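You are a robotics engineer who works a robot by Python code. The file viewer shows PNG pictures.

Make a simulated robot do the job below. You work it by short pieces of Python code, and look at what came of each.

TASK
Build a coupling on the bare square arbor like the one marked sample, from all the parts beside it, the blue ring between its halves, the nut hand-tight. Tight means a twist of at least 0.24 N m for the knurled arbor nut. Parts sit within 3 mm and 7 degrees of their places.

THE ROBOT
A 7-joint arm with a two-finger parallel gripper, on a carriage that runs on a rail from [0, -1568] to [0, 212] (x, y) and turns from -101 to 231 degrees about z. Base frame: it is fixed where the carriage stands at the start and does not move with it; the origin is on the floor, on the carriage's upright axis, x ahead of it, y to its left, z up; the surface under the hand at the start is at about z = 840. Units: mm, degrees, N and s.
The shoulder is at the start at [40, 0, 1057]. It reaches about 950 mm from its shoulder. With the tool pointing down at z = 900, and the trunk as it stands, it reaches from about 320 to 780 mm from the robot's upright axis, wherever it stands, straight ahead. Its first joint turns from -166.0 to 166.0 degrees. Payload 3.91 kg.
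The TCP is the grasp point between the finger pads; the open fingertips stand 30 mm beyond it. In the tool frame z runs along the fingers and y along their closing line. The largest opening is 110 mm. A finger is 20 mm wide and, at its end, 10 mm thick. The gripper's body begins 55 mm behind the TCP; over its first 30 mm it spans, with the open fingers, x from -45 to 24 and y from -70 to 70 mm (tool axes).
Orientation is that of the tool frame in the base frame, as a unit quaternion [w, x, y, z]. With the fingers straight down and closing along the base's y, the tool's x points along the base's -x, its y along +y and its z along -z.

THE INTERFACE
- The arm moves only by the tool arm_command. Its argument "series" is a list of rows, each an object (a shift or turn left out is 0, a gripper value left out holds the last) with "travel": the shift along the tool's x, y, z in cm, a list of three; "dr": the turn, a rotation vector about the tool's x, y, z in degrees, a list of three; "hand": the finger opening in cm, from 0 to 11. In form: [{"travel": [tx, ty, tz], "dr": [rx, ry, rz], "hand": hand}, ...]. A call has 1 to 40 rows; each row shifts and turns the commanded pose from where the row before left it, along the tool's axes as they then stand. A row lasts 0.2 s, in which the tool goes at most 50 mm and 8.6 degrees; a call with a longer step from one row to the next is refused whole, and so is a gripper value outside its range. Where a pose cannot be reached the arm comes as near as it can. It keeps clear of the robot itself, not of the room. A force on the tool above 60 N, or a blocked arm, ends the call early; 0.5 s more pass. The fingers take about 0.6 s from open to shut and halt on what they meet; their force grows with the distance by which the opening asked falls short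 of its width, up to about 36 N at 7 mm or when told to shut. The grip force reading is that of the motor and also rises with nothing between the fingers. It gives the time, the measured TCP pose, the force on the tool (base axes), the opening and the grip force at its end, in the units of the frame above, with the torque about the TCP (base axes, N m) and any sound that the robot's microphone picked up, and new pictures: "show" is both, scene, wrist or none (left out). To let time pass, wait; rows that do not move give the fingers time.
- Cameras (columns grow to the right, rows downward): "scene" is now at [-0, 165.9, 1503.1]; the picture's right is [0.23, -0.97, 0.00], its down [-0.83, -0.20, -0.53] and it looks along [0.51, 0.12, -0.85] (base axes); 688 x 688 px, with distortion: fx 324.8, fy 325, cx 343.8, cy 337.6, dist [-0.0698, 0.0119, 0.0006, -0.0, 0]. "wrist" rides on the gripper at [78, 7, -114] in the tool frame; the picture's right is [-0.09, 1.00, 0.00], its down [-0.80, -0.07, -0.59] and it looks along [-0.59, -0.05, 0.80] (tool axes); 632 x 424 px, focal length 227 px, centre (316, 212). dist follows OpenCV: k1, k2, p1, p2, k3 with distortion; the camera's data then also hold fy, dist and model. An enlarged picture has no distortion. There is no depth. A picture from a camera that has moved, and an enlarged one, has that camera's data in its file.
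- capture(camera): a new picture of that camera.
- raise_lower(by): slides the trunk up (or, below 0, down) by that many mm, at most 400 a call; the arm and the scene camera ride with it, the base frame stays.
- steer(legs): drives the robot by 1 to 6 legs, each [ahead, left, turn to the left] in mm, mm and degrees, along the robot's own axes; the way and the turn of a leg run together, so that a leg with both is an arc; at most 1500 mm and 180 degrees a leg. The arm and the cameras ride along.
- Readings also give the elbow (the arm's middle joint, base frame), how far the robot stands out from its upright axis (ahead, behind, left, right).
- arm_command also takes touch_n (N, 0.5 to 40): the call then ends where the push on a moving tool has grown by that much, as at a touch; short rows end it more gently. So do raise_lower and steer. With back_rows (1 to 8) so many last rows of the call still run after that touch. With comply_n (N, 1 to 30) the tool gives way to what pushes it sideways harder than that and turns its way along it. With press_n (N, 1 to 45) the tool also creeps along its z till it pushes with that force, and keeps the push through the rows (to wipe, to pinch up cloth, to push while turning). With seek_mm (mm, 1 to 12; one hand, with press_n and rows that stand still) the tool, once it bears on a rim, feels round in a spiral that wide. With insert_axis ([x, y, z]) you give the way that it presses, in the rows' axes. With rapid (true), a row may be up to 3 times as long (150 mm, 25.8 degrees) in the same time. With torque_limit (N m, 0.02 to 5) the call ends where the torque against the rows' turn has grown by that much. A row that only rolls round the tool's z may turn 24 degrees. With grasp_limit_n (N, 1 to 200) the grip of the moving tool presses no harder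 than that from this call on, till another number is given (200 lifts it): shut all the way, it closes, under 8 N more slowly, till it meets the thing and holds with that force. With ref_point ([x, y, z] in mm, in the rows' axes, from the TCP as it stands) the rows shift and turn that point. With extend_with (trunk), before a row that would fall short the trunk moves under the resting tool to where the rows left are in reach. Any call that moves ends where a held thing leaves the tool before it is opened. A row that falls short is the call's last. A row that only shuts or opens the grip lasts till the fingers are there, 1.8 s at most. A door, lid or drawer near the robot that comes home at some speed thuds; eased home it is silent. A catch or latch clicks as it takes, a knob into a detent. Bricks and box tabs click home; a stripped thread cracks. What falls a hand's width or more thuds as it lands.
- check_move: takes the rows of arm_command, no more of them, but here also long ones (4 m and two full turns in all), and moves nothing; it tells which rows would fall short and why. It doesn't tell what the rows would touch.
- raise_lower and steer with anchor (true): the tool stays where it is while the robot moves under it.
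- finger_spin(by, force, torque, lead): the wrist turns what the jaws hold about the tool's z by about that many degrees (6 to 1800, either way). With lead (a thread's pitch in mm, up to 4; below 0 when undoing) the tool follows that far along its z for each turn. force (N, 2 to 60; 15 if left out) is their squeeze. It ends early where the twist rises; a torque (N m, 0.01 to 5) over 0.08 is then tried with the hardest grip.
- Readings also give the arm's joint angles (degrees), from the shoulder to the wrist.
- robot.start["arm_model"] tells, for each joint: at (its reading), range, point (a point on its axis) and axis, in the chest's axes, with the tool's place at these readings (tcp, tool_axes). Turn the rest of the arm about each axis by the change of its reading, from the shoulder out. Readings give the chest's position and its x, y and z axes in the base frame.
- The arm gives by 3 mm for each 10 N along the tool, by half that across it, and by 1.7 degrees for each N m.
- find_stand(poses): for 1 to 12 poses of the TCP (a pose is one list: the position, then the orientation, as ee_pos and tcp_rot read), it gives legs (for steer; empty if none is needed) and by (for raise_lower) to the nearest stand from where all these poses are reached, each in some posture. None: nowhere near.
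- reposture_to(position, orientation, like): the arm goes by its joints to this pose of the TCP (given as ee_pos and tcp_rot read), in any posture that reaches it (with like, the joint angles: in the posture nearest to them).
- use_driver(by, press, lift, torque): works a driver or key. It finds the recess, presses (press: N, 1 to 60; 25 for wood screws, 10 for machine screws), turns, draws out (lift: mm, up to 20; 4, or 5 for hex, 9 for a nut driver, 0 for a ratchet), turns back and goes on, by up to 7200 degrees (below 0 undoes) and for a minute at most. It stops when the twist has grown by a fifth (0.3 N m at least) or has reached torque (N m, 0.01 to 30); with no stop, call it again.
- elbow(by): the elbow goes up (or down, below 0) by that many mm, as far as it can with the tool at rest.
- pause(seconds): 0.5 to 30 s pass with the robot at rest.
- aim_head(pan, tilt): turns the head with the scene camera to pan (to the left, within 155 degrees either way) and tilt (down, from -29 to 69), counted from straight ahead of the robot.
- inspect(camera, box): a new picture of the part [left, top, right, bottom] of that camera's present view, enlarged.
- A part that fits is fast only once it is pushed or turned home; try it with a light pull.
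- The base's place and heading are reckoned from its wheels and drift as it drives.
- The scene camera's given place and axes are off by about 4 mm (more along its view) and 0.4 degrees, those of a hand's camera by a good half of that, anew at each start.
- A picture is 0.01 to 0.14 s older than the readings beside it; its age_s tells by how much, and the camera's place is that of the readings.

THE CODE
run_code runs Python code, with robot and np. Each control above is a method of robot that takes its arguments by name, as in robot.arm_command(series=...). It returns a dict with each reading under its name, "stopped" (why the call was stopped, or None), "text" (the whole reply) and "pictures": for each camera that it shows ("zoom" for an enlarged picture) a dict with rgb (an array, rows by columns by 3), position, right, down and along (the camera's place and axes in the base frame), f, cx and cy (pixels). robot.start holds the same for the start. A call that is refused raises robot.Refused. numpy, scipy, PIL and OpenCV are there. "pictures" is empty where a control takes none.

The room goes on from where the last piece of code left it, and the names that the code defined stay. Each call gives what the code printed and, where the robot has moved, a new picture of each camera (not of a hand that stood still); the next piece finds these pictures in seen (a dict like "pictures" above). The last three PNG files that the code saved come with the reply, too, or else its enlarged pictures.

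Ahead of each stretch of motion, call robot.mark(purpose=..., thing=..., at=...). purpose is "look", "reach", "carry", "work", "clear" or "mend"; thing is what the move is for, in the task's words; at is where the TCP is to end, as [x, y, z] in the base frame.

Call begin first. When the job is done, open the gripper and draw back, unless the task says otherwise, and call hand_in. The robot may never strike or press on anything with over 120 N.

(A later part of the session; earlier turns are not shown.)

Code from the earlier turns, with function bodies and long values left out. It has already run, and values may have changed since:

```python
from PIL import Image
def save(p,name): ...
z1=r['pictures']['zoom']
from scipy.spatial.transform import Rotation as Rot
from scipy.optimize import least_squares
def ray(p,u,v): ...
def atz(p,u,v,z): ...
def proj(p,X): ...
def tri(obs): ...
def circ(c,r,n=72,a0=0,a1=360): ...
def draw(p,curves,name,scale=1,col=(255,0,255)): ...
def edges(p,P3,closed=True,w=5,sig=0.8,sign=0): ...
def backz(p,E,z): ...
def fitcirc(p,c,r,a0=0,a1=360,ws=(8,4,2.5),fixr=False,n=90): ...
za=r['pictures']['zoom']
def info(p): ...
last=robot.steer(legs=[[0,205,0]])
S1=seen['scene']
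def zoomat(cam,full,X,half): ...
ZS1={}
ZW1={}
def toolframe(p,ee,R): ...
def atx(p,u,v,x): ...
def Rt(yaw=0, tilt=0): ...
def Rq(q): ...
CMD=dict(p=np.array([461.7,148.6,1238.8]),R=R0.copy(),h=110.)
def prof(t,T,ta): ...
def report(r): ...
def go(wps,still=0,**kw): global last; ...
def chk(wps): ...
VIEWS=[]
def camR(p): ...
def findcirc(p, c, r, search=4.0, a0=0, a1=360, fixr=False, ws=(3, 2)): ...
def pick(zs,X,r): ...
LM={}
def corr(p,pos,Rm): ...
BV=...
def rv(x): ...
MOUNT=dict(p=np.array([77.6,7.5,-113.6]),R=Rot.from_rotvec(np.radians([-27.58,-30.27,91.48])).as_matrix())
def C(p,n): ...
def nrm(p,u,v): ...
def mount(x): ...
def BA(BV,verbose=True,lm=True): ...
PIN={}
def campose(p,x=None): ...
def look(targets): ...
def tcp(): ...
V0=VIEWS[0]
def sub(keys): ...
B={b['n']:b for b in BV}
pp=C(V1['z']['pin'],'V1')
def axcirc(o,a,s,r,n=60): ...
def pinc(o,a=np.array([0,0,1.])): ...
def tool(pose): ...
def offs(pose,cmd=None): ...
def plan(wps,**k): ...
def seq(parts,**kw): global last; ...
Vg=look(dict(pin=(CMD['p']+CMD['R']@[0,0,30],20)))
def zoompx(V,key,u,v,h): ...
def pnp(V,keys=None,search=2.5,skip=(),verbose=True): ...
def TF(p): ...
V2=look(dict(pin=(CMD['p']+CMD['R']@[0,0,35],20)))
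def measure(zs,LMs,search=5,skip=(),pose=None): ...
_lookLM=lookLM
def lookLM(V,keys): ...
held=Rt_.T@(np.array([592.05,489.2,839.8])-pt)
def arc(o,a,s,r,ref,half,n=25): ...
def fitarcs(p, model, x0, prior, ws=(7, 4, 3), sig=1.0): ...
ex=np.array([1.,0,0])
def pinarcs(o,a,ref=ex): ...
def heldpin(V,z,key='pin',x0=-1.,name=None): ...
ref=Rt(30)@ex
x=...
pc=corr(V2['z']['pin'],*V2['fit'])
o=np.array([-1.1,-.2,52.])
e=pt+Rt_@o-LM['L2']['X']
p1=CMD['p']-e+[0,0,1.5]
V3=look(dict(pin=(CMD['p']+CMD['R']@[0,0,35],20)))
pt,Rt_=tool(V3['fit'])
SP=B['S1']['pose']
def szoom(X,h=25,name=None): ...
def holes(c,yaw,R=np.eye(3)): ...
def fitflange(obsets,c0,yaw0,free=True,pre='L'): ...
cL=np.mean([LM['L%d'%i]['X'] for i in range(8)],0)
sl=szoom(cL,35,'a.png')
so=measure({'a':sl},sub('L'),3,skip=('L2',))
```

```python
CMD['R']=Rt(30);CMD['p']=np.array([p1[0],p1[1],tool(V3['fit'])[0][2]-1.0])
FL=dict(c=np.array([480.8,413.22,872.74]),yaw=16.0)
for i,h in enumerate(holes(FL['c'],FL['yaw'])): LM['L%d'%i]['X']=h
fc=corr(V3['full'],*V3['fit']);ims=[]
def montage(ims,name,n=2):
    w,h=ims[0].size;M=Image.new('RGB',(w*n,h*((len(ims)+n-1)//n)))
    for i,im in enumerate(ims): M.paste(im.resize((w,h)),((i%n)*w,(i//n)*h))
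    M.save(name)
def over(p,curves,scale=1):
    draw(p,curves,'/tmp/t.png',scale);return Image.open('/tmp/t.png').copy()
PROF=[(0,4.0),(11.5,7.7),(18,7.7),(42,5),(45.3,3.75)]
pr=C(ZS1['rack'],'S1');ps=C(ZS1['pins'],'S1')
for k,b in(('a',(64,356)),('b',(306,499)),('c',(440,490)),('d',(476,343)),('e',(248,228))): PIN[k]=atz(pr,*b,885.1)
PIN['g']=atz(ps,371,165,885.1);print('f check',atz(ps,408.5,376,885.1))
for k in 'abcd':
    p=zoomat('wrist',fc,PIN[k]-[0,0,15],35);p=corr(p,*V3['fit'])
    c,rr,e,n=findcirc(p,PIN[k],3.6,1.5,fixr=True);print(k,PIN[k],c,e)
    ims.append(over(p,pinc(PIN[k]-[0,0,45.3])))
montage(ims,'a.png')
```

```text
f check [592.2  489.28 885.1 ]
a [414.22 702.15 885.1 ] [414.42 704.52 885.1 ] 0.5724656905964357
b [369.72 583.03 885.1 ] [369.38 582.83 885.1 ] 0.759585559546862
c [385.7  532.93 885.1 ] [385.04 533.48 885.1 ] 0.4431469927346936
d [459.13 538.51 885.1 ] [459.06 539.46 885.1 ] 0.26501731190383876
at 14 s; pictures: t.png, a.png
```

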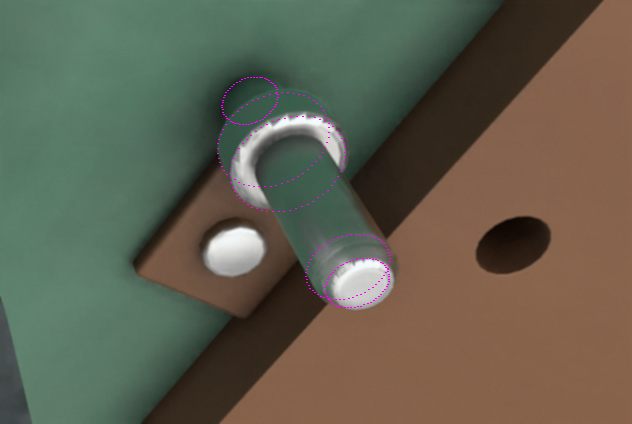

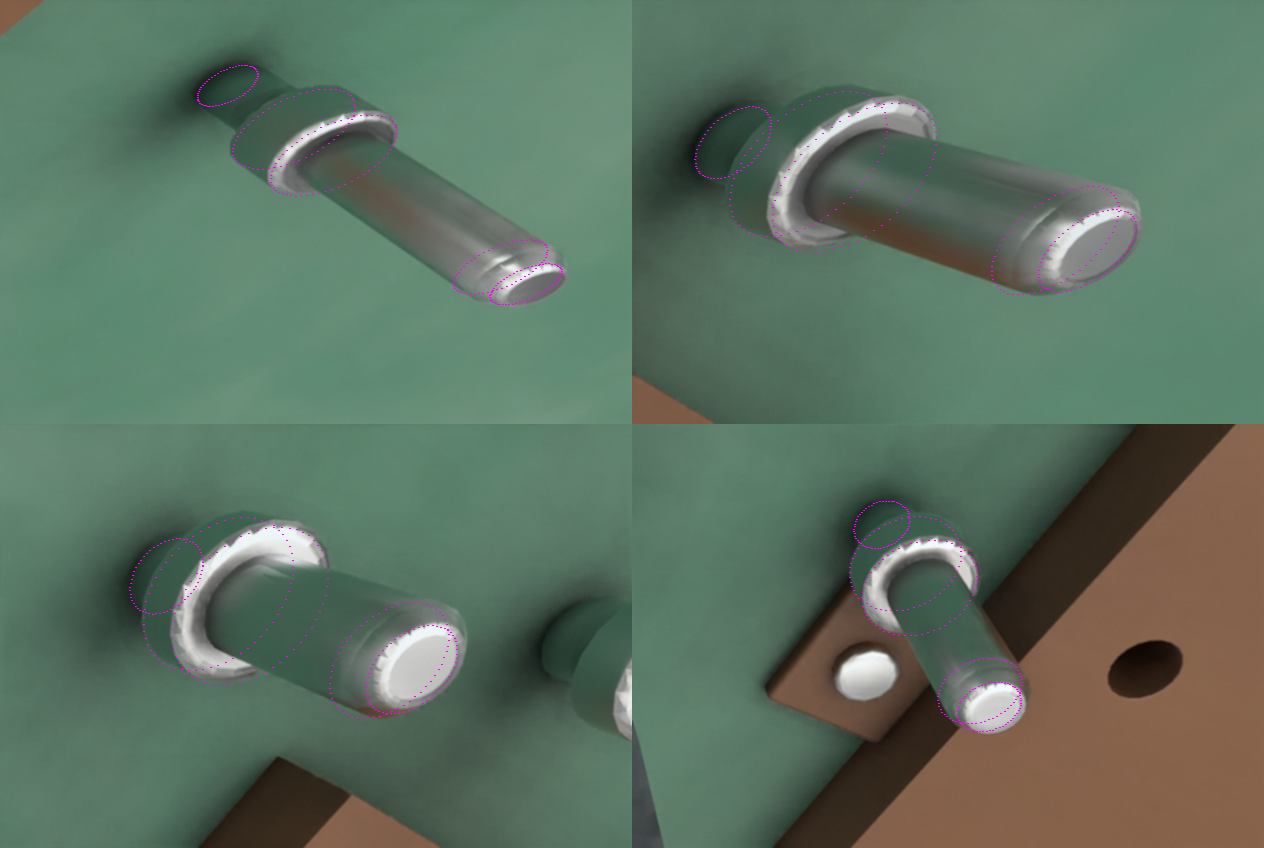

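```python
for k in 'abcde': PIN[k]=PIN[k]+[-.25,.4,0]
def boxpts(x,y,z,st=3.):
    g=[np.linspace(a,b,max(2,int(np.ceil((b-a)/st))+1)) for a,b in(x,y,z)]
    X=np.stack(np.meshgrid(*g,indexing='ij'),-1).reshape(-1,3)
    m=np.zeros(len(X),bool)
    for i,(a,b) in enumerate((x,y,z)): m|=np.isclose(X[:,i],a)|np.isclose(X[:,i],b)
    return X[m]
FP=np.vstack([boxpts((-10,10),(0,11),(12,30),2),boxpts((-10,10),(0,17),(-55,12),3)])
cam_c,cam_R=MOUNT['p'],MOUNT['R']
BODY=np.vstack([boxpts((-45,24),(-72,72),(-110,-55),6),boxpts((-22,22),(-22,22),(-45,12),6)@cam_R.T+cam_c])
OBS={}
def cyl(c,r,z0,z1): return ('c',np.array(c[:2],float),r,z0,z1)
def sdf(ob,X):
    if ob[0]=='c': dr=np.linalg.norm(X[:,:2]-ob[1],axis=1)-ob[2];dz=np.maximum(X[:,2]-ob[4],ob[3]-X[:,2]);q=np.stack([dr,dz],1)
    else: q=np.maximum(ob[1]-X,X-ob[2])
    return np.linalg.norm(np.maximum(q,0),axis=1)+np.minimum(q.max(1),0)
def box(a,b): return ('b',np.array(a,float),np.array(b,float))
ARB=LM['stud']['X'][:2].copy()
OBS['table']=box([315,-220,800],[980,860,839.7]);OBS['rack']=box([394,561,800],[566,642,854.7]);OBS['base']=box([ARB[0]-40,ARB[1]-53,800],[ARB[0]+40,ARB[1]+53,853])
OBS['arbor']=cyl(ARB,13.5,840,950);OBS['stud']=cyl(ARB,4.5,840,965.3);OBS['sample']=cyl([764,163],68,840,985);OBS['sign']=box([672,110,840],[725,215,870])
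OBS['lower']=cyl(FL['c'],66,857.7,872.7);cU=np.mean([LM['U%d'%i]['X'] for i in(1,2,3,5,6,7)],0);OBS['upper']=cyl(cU,66,840,854.8);OBS['uhub']=cyl(cU,21,840,880)
for k in 'abcdeg': OBS['pin'+k]=cyl(PIN[k],5.2,840,886);OBS['col'+k]=cyl(PIN[k],7.8,840,858)
OBS['ly']=box([580,530,840],[630,560,856])
for k in LM:
    if k[0] in 'ry' and k[1].isdigit(): OBS[k]=cyl(LM[k]['X'],10.2,840,865.5)
def clear(P,heldpts=None,skip=(),show=4,sub_=3):
    res={};Q=[]
    for i in range(len(P)-1):
        for s in np.arange(sub_)/sub_:
            Q.append((P[i][0]*(1-s)+P[i+1][0]*s,Rot.from_rotvec(s*Rot.from_matrix(P[i+1][1]@P[i][1].T).as_rotvec()).as_matrix()@P[i][1],max(P[i][2],P[i+1][2])))
    Q.append(P[-1])
    for p,R,h in Q:
        F=FP+[0,h/2,0];parts=dict(finger=np.vstack([F,F*[1,-1,1]]),body=BODY)
        if heldpts is not None: parts['held']=heldpts
        for nm,X in parts.items():
            Xw=X@R.T+p
            for k,ob in OBS.items():
                if k in skip or (nm,k) in skip: continue
                if sdf(ob,p[None])[0]>230: continue
                d=sdf(ob,Xw).min();res[(nm,k)]=min(res.get((nm,k),1e9),d)
    print('clearance',[(k,round(float(v),1)) for k,v in sorted(res.items(),key=lambda t:t[1])[:show]])
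    return min(res.values())
def trial(wps,heldpts=None,skip=(),h=None):
    rows,P=plan(wps);P=[(CMD['p'],CMD['R'],CMD['h'])]+P
    if h is not None: P=[(a,b,h) for a,b,c in P]
    return clear(P,heldpts,skip)
def seq(parts,**kw):
    global last
    rows=[];old=dict(CMD);track=[(CMD['p'],CMD['R'])]
    for q in parts:
        if isinstance(q,list):
            r_,P=plan(q);rows+=r_;track+=[(a,b) for a,b,c in P];CMD.update(p=P[-1][0],R=P[-1][1],h=P[-1][2])
        elif q=='s': rows.append(dict(travel=[0,0,0]));track.append(track[-1])
        else: rows.append(dict(hand=q/10));CMD['h']=float(q);track.append(track[-1])
    try:
        for i in range(0,len(rows),40):
            last=robot.arm_command(series=rows[i:i+40],**kw)
            if last['stopped']: break
    except robot.Refused:
        CMD.update(old);raise
    if last['stopped']:
        m=np.array(last['ee_pos'],float);best=None
        for (a,Ra),(b,Rb) in zip(track[:-1],track[1:]):
            s=np.clip((m-a)@(b-a)/max((b-a)@(b-a),1e-9),0,1);q=a+s*(b-a)
            if best is None or np.linalg.norm(q-m)<best[0]: best=(np.linalg.norm(q-m),q,Rb if s>.5 else Ra)
        CMD.update(p=best[1],R=best[2])
    report(last);return last
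OBS['in2']=cyl(LM['L2']['X'],5.2,872,907.5)
DOFF=np.array([0.2,-0.5,0.8])
robot.mark(purpose='clear',thing='first pin',at=(CMD['p']+[0,0,35]).tolist())
CMD['h']=20.
g=np.array([*PIN['d'][:2],891.5])-DOFF
wp=[dict(p=CMD['p']+[0,0,36],v=120),dict(p=[*g[:2],940],R=Rt(16),h=24,ov=.35),dict(p=g,v=100,ov=.3)]
print(trial(wp))
CMD['h']=3.
```

```text
clearance [(('finger', 'in2'), 3.5), (('finger', 'cold'), 4.6), (('finger', 'rack'), 6.0), (('finger', 'pind'), 6.3)]
3.546913973127931
at 14 s; pictures: none, as the robot has not moved
```

```python
robot.mark(purpose='clear',thing='first pin',at=CMD['p'].tolist())
seq([20])
robot.mark(purpose='reach',thing='second pin',at=g.tolist())
seq([wp,'s',3])
def gripinfo(k,keys,skip=()):
    V=look(dict(pin=(CMD['p']+CMD['R']@[0,0,32],20)));pnp(V,keys,skip=skip)
    pt,R_=tool(V['fit']);h=R_.T@(np.array([*PIN[k][:2],839.8])-pt);print('expected foot',h)
    o,a=heldpin(V,h[2],x0=h[0],name='a.png');return V,o
Vg,o=gripinfo('d',[k for k in LM if k[0] in 'LK'],skip=('L2',))
```

```text
t 14.4 ee [467.0, 461.4, 916.1] d [ 1.46 -0.28  2.37] dR [-0.14  0.08 -0.09] F [0.0, -0.1, -0.2] M [-0.02, -0.02, 0.03] open 19.5 0.0 q [-32.9, 31.2, -2.3, 106.8, 1.8, 42.1, -0.5]  
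  > mean force: [0.03, -0.16, 0.12]
  > joints allow a turn about the tool's z of: [220.0, -220.0]
t 17.7 ee [459.5, 540.2, 891.4] d [0.82 0.79 0.7 ] dR [ 0.    0.   -0.02] F [-0.6, -0.1, 0.3] M [0.02, 0.0, 0.03] open 8.8 26.1 q [-41.6, 38.0, -4.1, 98.9, 3.6, 43.4, 19.7]  
  > mean force: [-0.02, 0.28, 0.24]
  > joints allow a turn about the tool's z of: [190.0, -240.0]
pnp {'L0': 0.9, 'L1': 1.1, 'L3': 0.3, 'L4': 1.1, 'L6': 0.1, 'L7': 0.1, 'K2': 0.9, 'K4': 0.4, 'K5': 0.8, 'K6': 0.2, 'K7': 0.5} corr [-1.05  0.01 -0.2  -0.09 -0.03  0.12] 
  true-cmd [ 0.95 -0.61  0.61] [-0.06  0.13  0.09]
expected foot [ 0.56  0.34 51.51]
held foot [ 0.68  0.12 51.51] lean [-0.3  -0.37] e 0.29
at 18 s; pictures: scene, wrist, a.png
```

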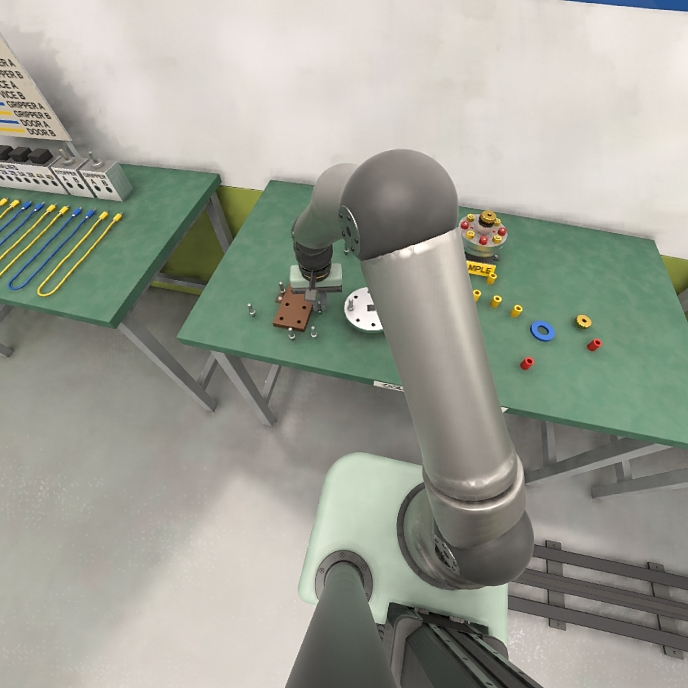

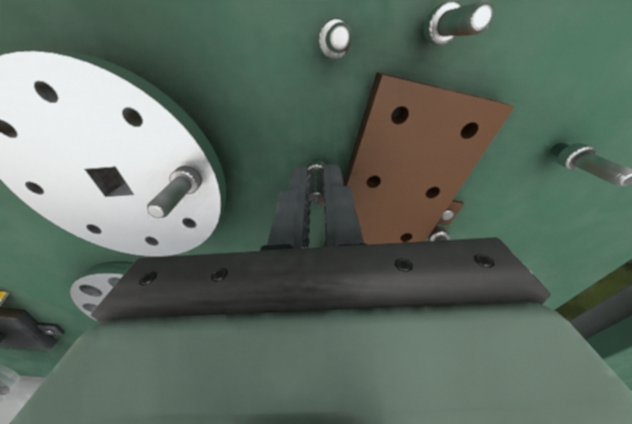

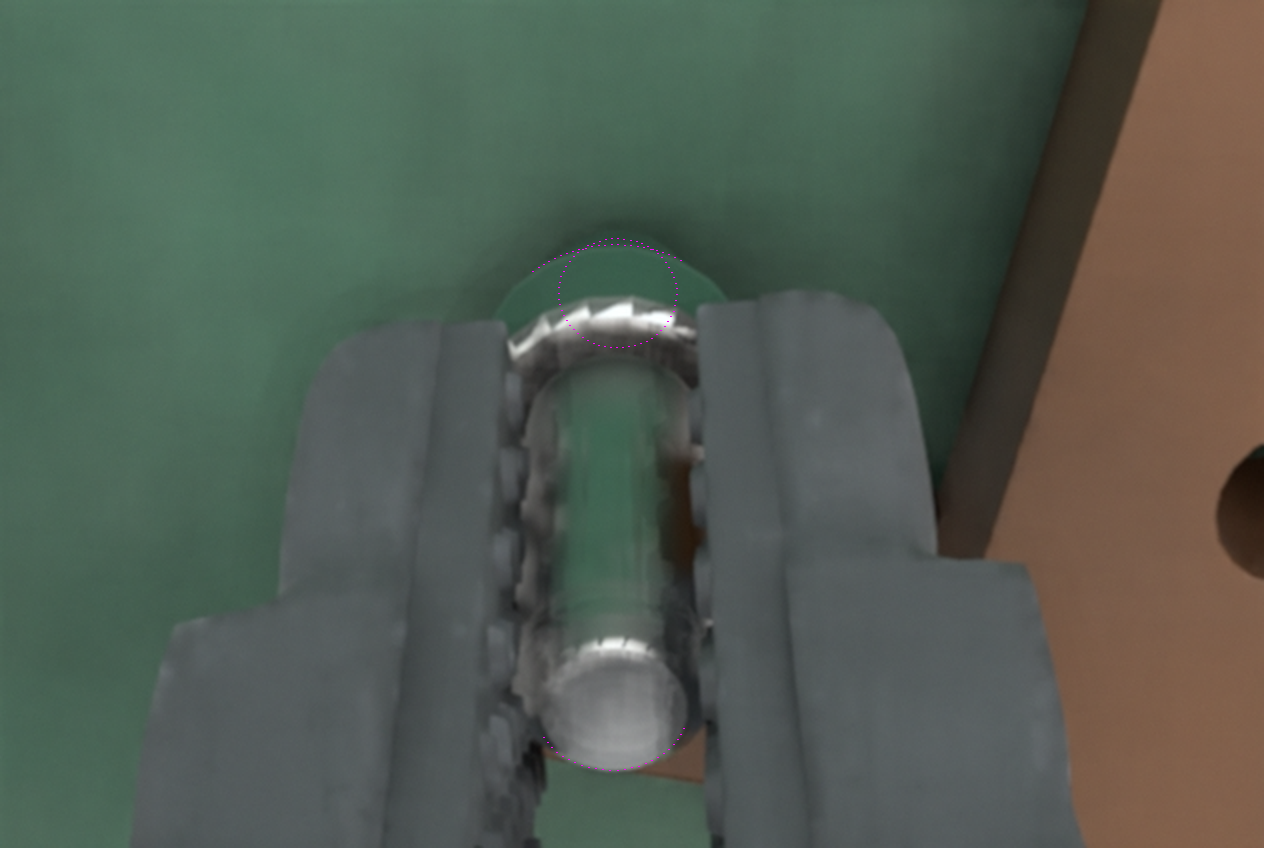

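```python
fc=corr(Vg['full'],*Vg['fit'])
p=corr(zoomat('wrist',fc,LM['L2']['X']+[0,0,15],35),*Vg['fit']);draw(p,pinc(LM['L2']['X']-[0,0,10.7]),'b.png',2)
for k in 'bc':
    p=corr(zoomat('wrist',fc,PIN[k]-[0,0,10],35),*Vg['fit']);u=proj(p,PIN[k])[0];c,rr,e,n=findcirc(p,PIN[k],3.75,1.2,fixr=True);print(k,PIN[k],c,e)
del OBS['pind'],OBS['cold']
def pinpts(o,a=np.array([0,0,-1.])): return np.vstack([axcirc(o,a,s,r,12) for s,r in[(0,4.5),(6,4.5),(11,7.7),(18,7.7),(30,5),(45,5)]])
hole=LM['L6']['X'];tgt=hole+[0,0,4]-CMD['R']@o-np.array([0.3,-.8,.9])
wp=[dict(p=CMD['p']+[0,0,80],v=150),dict(p=[tgt[0],tgt[1],968],ov=.6),dict(p=tgt,v=90,ov=.45)]
if trial(wp,pinpts(o),skip=[('held','table')],h=10)>2.5:
    robot.mark(purpose='carry',thing='second pin',at=(tgt-[0,0,14]).tolist())
    seq([wp])
    V4=look(dict(pin=(CMD['p']+CMD['R']@[0,0,35],20),arbor=((460,222,920),45),arbase=((460,222,860),75)));pnp(V4,[k for k in LM if k[0] in 'LU' or k in('washer','scL','scR','stud','r1','r2')],skip=('L2','L6'))
    pt,R_=tool(V4['fit']);e=pt+R_@o-hole;print('foot - hole',e)
    pc=corr(V4['z']['pin'],*V4['fit']);draw(pc,[circ(hole,4.8),circ(pt+R_@o,4.0)],'a.png',2)
```

```text
b [369.47 583.43 885.1 ] [369.33 583.04 885.1 ] 0.43061023612026017
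c [385.45 533.33 885.1 ] [385.15 532.97 885.1 ] 0.4762201902887582
clearance [(('held', 'lower'), 3.1), (('finger', 'rack'), 6.9), (('held', 'in2'), 10.5), (('held', 'rack'), 14.2)]
t 20.4 ee [494.8, 367.0, 929.1] d [-0.16  0.97  1.75] dR [-0.02  0.11 -0.13] F [0.2, 0.5, -0.4] M [-0.03, 0.03, 0.0] open 8.8 26.4 q [-24.4, 28.3, -6.0, 109.3, 4.1, 42.7, 0.3]  
  > joints allow a turn about the tool's z of: [220.0, -230.0]
pnp {'L0': 0.2, 'L1': 0.3, 'L3': 0.2, 'L4': 0.3, 'L5': 1.2, 'r1': 0.4, 'washer': 11.2, 'scL': 4.8} corr [-0.08 -0.01 -0.15 -0.11 -0.09  0.08] 
  true-cmd [-0.01  0.47  1.18] [-0.1   0.21 -0.05]
foot - hole [-0.5   1.18  4.29]
at 20 s; pictures: scene, wrist, b.png, a.png
```

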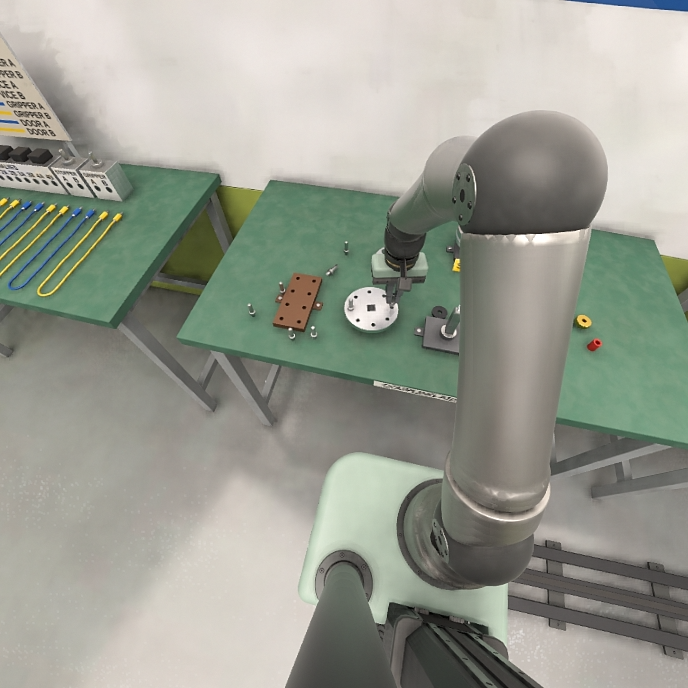

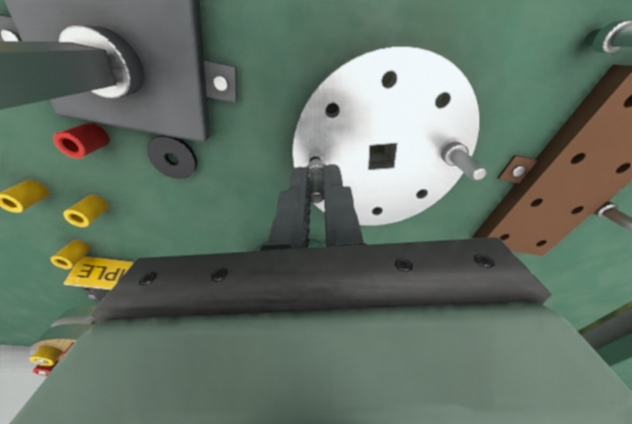

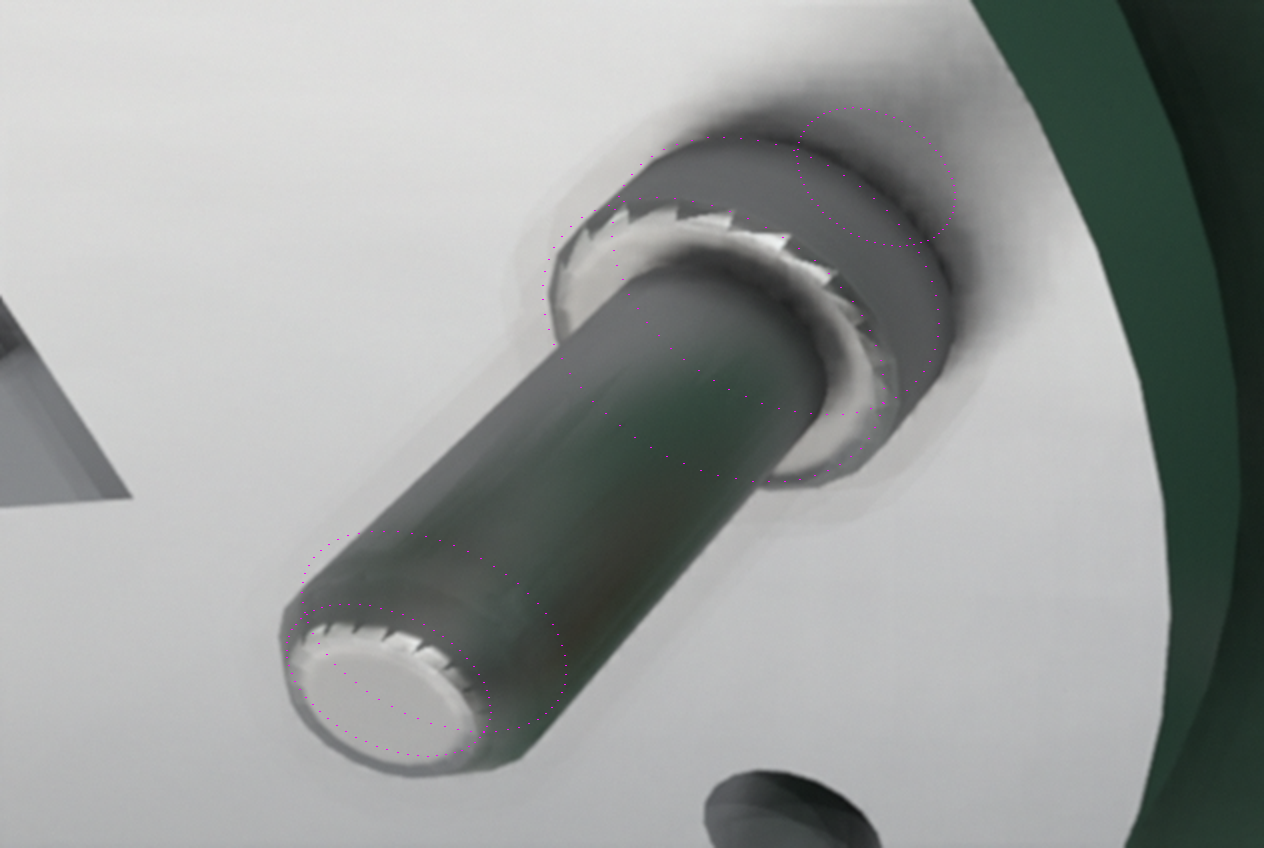

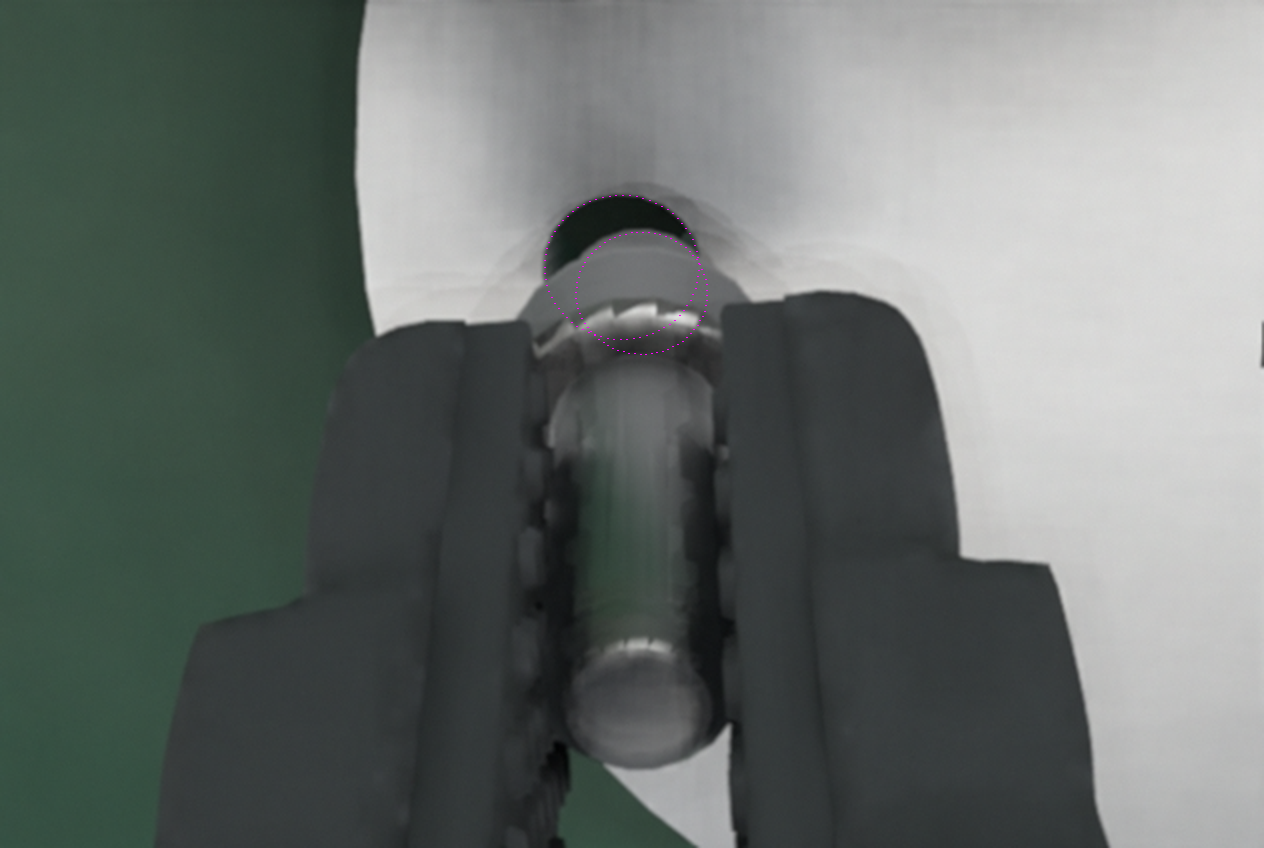

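```python
p1=CMD['p']+[0.3,-0.9,-2.5]
seq([[dict(p=p1,v=20,ta=.2),dict(p=p1+[0,0,-11],v=12,ta=.2,ov=.1)]],touch_n=3)
V5=look(dict(pin=(CMD['p']+CMD['R']@[0,0,35],20)));pnp(V5,[k for k in LM if k[0] in 'LKy' or k in('scL','scR','r1','r2')],skip=('L2','L6'))
pt,R_=tool(V5['fit']);e=pt+R_@o-hole;print('foot - hole',e);save(V5['z']['pin'],'a.png')
szoom(FL['c'],35,'b.png')
```

```text
t 22.0 ee [496.3, 364.6, 915.2] d [ 1.04 -0.53  1.35] dR [ 0.1   0.13 -0.13] F [-0.5, 1.8, 0.0] M [0.08, 0.02, -0.01] open 8.8 26.0 q [-23.9, 29.7, -5.7, 109.7, 4.4, 40.9, -0.3]  
  > joints allow a turn about the tool's z of: [220.0, -230.0]
pnp {'L0': 5.7, 'L1': 4.9, 'L3': 0.1, 'L4': 6.3, 'L5': 10.2, 'r1': 0.2, 'y2': 2.6, 'scL': 4.4, 'K0': 1.5, 'K2': 0.5, 'K3': 1.6, 'K5': 4.2} corr [-0.44 -0.64 -0.54 -0.08  0.04  0.01] 
  true-cmd [ 0.84 -0.01  1.65] [-0.02  0.27 -0.06]
foot - hole [ 0.6  -0.13 -8.75]
at 22 s; pictures: scene, wrist, a.png, b.png
```

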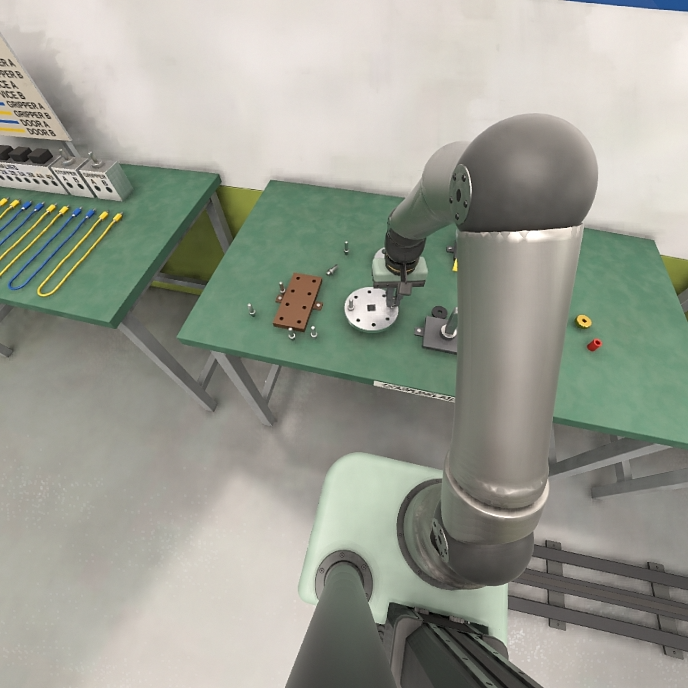

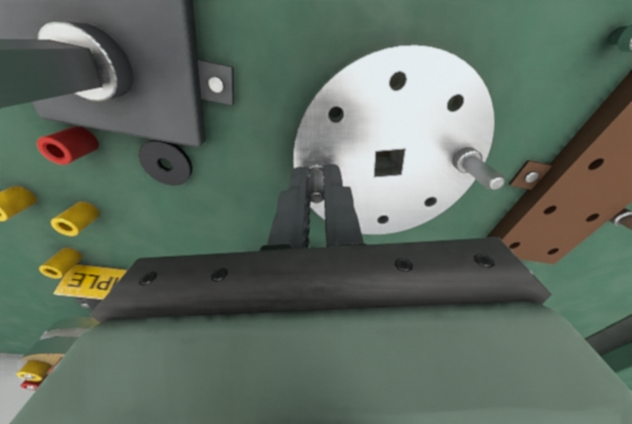

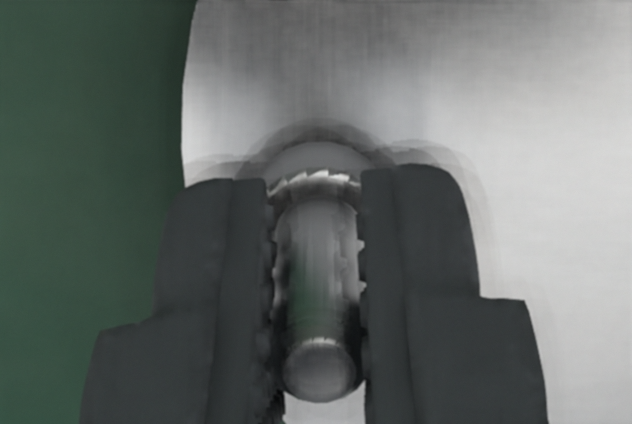

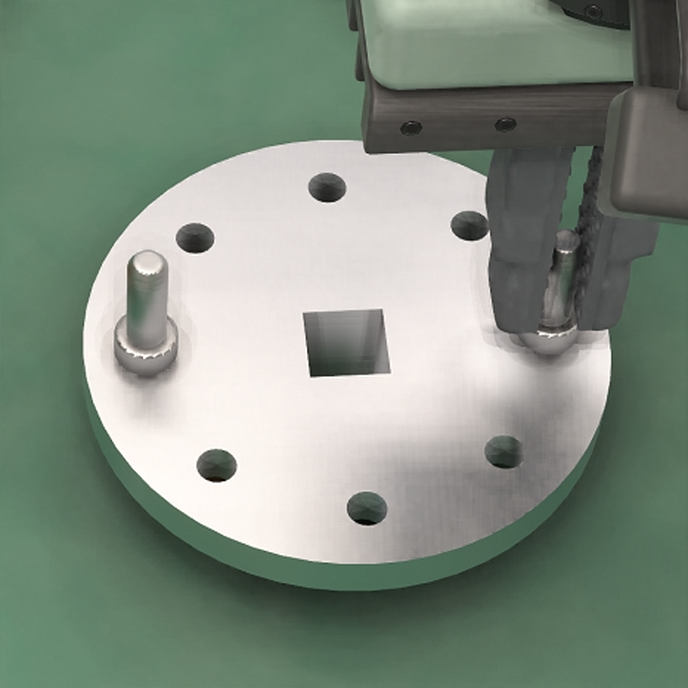

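```python
for nm,Vx in(('V2',V2),('V4',V4),('V5',V5),('Vg2',Vg)):
    o_={k:v for k,v in Vx['obs'].items() if k[0]!='L' or nm=='V2'}
    if nm in('V4','Vg2'): o_.update({'M'+k[1]:v for k,v in Vx['obs'].items() if k[0]=='L'})
    BV.append(dict(n=nm,cam='w',st=1,p=Vx['full'],obs=o_))
BV.append(dict(n='V3',cam='w',st=1,p=V3['full'],obs={(('M'+k[1]) if k[0]=='L' else k):v for k,v in V3['obs'].items()}))
for i in range(8): LM['M%d'%i]=dict(X=LM['L%d'%i]['X'].copy(),r=4.78)
xb=BA(BV);B={b['n']:b for b in BV};SP=B['S1']['pose']
def sq(c,s,z,yaw=0,n=15):
    t=np.linspace(-1,1,n);E=np.vstack([np.stack([t,0*t+1],1),np.stack([t,0*t-1],1),np.stack([0*t+1,t],1),np.stack([0*t-1,t],1)])*s/2
    return np.c_[E,0*E[:,0]]@rv([0,0,yaw]).T+[c[0],c[1],z]
ARB=LM['stud']['X'][:2].copy()
def arbm(): 
    L=[sq(ARB,19,869),sq(ARB,19,945),sq(ARB,14,949),circ([*ARB,869],17.5),circ(LM['stud']['X'],4)]
    for sx in(-1,1):
        for sy in(-1,1): L.append(np.c_[np.full(30,ARB[0]+sx*9.5),np.full(30,ARB[1]+sy*9.5),np.linspace(869,945,30)])
    return L
montage([over(C(V0['z']['arbor'],'V0'),arbm(),2),over(C(V4['z']['arbor'],'V4'),arbm(),2),over(C(ZW1['arbor'],'W1'),arbm(),2),over(C(V4['z']['arbase'],'V4'),arbm(),2)],'a.png')
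draw(C(za,'S0'),arbm(),'b.png',2)
s=C(ZS1['sample'],'S1');z1c=C(z1,'S0')
for nm,a,b in[('nut',(347,179),(401,192)),('pinL',(196,249),(222,260)),('pinF',(312,358),(359,371)),('pinR',(468,291),(502,300)),('dotL',(245,283),(267,292)),('dotR',(406,307),(432,316)),('screwL',(126,438),(104,442)),('screwR',(458,491),(447,496))]:
    print(nm,tri([(z1c,*a),(s,*b)]))
import os;os.remove('/tmp/t.png')
```

```text
S0 d [-0.1  -0.03  0.06 -0.01  0.   -0.01] rms 0.35 34
W0 d [ 0.32  0.08 -0.17  0.06  0.01  0.06] rms 0.35 22
S1 d [ 0.12  0.02 -0.04  0.01 -0.    0.01] rms 0.45 34
W1 d [-0.26  0.81  0.19  0.    0.01 -0.1 ] rms 0.54 29
V0 d [-0.98 -0.58 -0.03 -0.01  0.07 -0.03] rms 0.69 18
V1 d [ 0.65  0.41  0.29  0.04 -0.02 -0.06] rms 0.34 11
V2 d [ 0.06 -0.14 -0.77  0.01 -0.05 -0.03] rms 0.19 11
V4 d [ 0.25  0.28  0.02 -0.07 -0.04  0.04] rms 0.43 8
V5 d [-0.33 -0.75 -0.65 -0.   -0.01  0.  ] rms 0.28 7
Vg2 d [-0.64  0.28  0.09 -0.08  0.    0.1 ] rms 0.15 11
V3 d [ 0.5  -0.56  0.91  0.03  0.03  0.02] rms 0.18 10
wrist [-0.73 -1.53 10.69 -0.2   0.   -0.23] +- [0.15 0.15 0.56 0.04 0.05 0.06] scene [ 1.49 -5.01 -6.73 -0.23  0.02  0.23] base [0.23 0.3  0.03] finger [-0.41  0.81] rms 0.7 mount [  72.55    6.31 -104.1 ]
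L0 [528.81 427.75 873.07] [9.79 9.27 9.84 9.26 9.27 9.72]
L1 [504.61 457.36 873.07] [9.78 9.33 9.86 9.31 9.31]
L2 [466.58 461.23 873.07] [9.73 9.42 9.83 9.43 9.44]
L3 [436.97 437.08 873.07] [9.76 9.46 9.82 9.41 9.44 9.79]
L4 [433.12 399.03 873.07] [9.79 9.43 9.83 9.38 9.44 9.76]
L5 [457.3  369.4  873.07] [9.76 9.35 9.83 9.32 9.38 9.77]
L6 [495.34 365.56 873.07] [9.77 9.26 9.83 9.27 9.29 9.75]
L7 [524.97 389.72 873.07] [9.8  9.24 9.84 9.23 9.24 9.72]
r1 [520.7  181.16 865.63] [20.33 20.33 20.24 20.18 20.36 20.41]
r2 [395.77 155.51 865.64] [20.18 20.3  20.28 20.36]
r3 [421.78  33.82 865.64] [20.27 20.31 20.29]
r4 [ 511.88 -137.21  865.64] [20.34 20.25 20.37 20.26]
y1 [668.74 113.78 865.64] [20.3  20.33 20.28]
y2 [597.23 156.27 865.65] [20.29 20.43 20.33 20.37 20.55]
y3 [589.94 103.77 865.64] [20.31 20.42 20.34 20.32 20.35]
y4 [570.8   51.53 865.64] [20.3  20.35 20.33 20.33 20.4 ]
ring [531.34 -16.16 846.54] [28.57 28.68 28.52 28.54]
washer [528.69 242.92 845.2 ] [12.41 12.37 12.47]
scL [459.95 289.04 846.67] [8.95 8.92 8.93 8.96 8.78 8.77]
scR [459.96 155.15 846.66] [8.98 8.93 8.93 9.03]
stud [460.   222.25 965.47] [7.94 7.92 7.93 7.97 7.97]
U1 [699.97 412.29 855.16] [21.49 21.55 21.12]
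U2 [663.18 422.59 855.16] [21.52 21.11 21.56 21.13]
U3 [629.86 403.86 855.16] [21.5  21.02 21.53 21.14]
U4 [619.58 367.04 855.16] [21.52 20.95 21.55 21.21]
U5 [638.37 333.73 855.16] [21.51 21.56 21.19 21.25]
U6 [675.2  323.44 855.15] [21.49 20.94 21.54 21.22 21.3 ]
U7 [708.51 342.17 855.16] [21.51 20.91 21.52 21.18]
K0 [547.53 624.22 855.02] [10.3  10.33  9.69 10.02 10.16]
K1 [547.53 579.35 855.02] [10.32 10.38  9.69 10.27]
K2 [502.57 624.31 855.02] [10.29 10.35  9.74 10.28 10.2  10.28]
K3 [502.55 579.37 855.02] [10.31 10.4   9.74 10.32 10.23 10.24]
K4 [457.59 624.31 855.02] [10.33 10.35  9.8  10.19 10.23 10.32 10.24]
K5 [457.6  579.38 855.03] [10.33 10.37  9.83 10.27 10.28 10.36 10.27]
K6 [412.64 624.36 855.02] [10.33 10.36  9.86 10.27 10.36 10.26]
K7 [412.63 579.4  855.03] [10.33 10.37  9.89 10.29 10.41 10.3 ]
M0 [528.96 427.26 873.18] [9.71 9.78 9.75]
M1 [505.17 457.19 873.18] [9.72 9.76]
M3 [437.27 437.78 873.18] [9.77 9.79 9.79]
M4 [432.93 399.81 873.18] [9.76 9.8  9.77]
M5 [456.72 369.87 873.17] [9.79 9.78]
M6 [494.68 365.52 873.18] [9.77 9.77]
M7 [524.62 389.3  873.18] [9.76 9.75]
nut (array([767.4 , 162.33, 978.08]), [0.04, 0.04])
pinL (array([769.15, 211.82, 939.19]), [0.2, 0.2])
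pinF (array([720.18, 162.18, 938.32]), [0.07, 0.07])
pinR (array([771.74, 110.98, 937.  ]), [0.33, 0.33])
dotL (array([769.29, 191.89, 927.95]), [0.06, 0.06])
dotR (array([771.43, 131.63, 926.35]), [0.16, 0.16])
screwL (array([770.78, 229.13, 845.74]), [0.11, 0.11])
screwR (array([768.93,  95.03, 846.99]), [0.01, 0.01])
at 22 s; pictures: b.png
```

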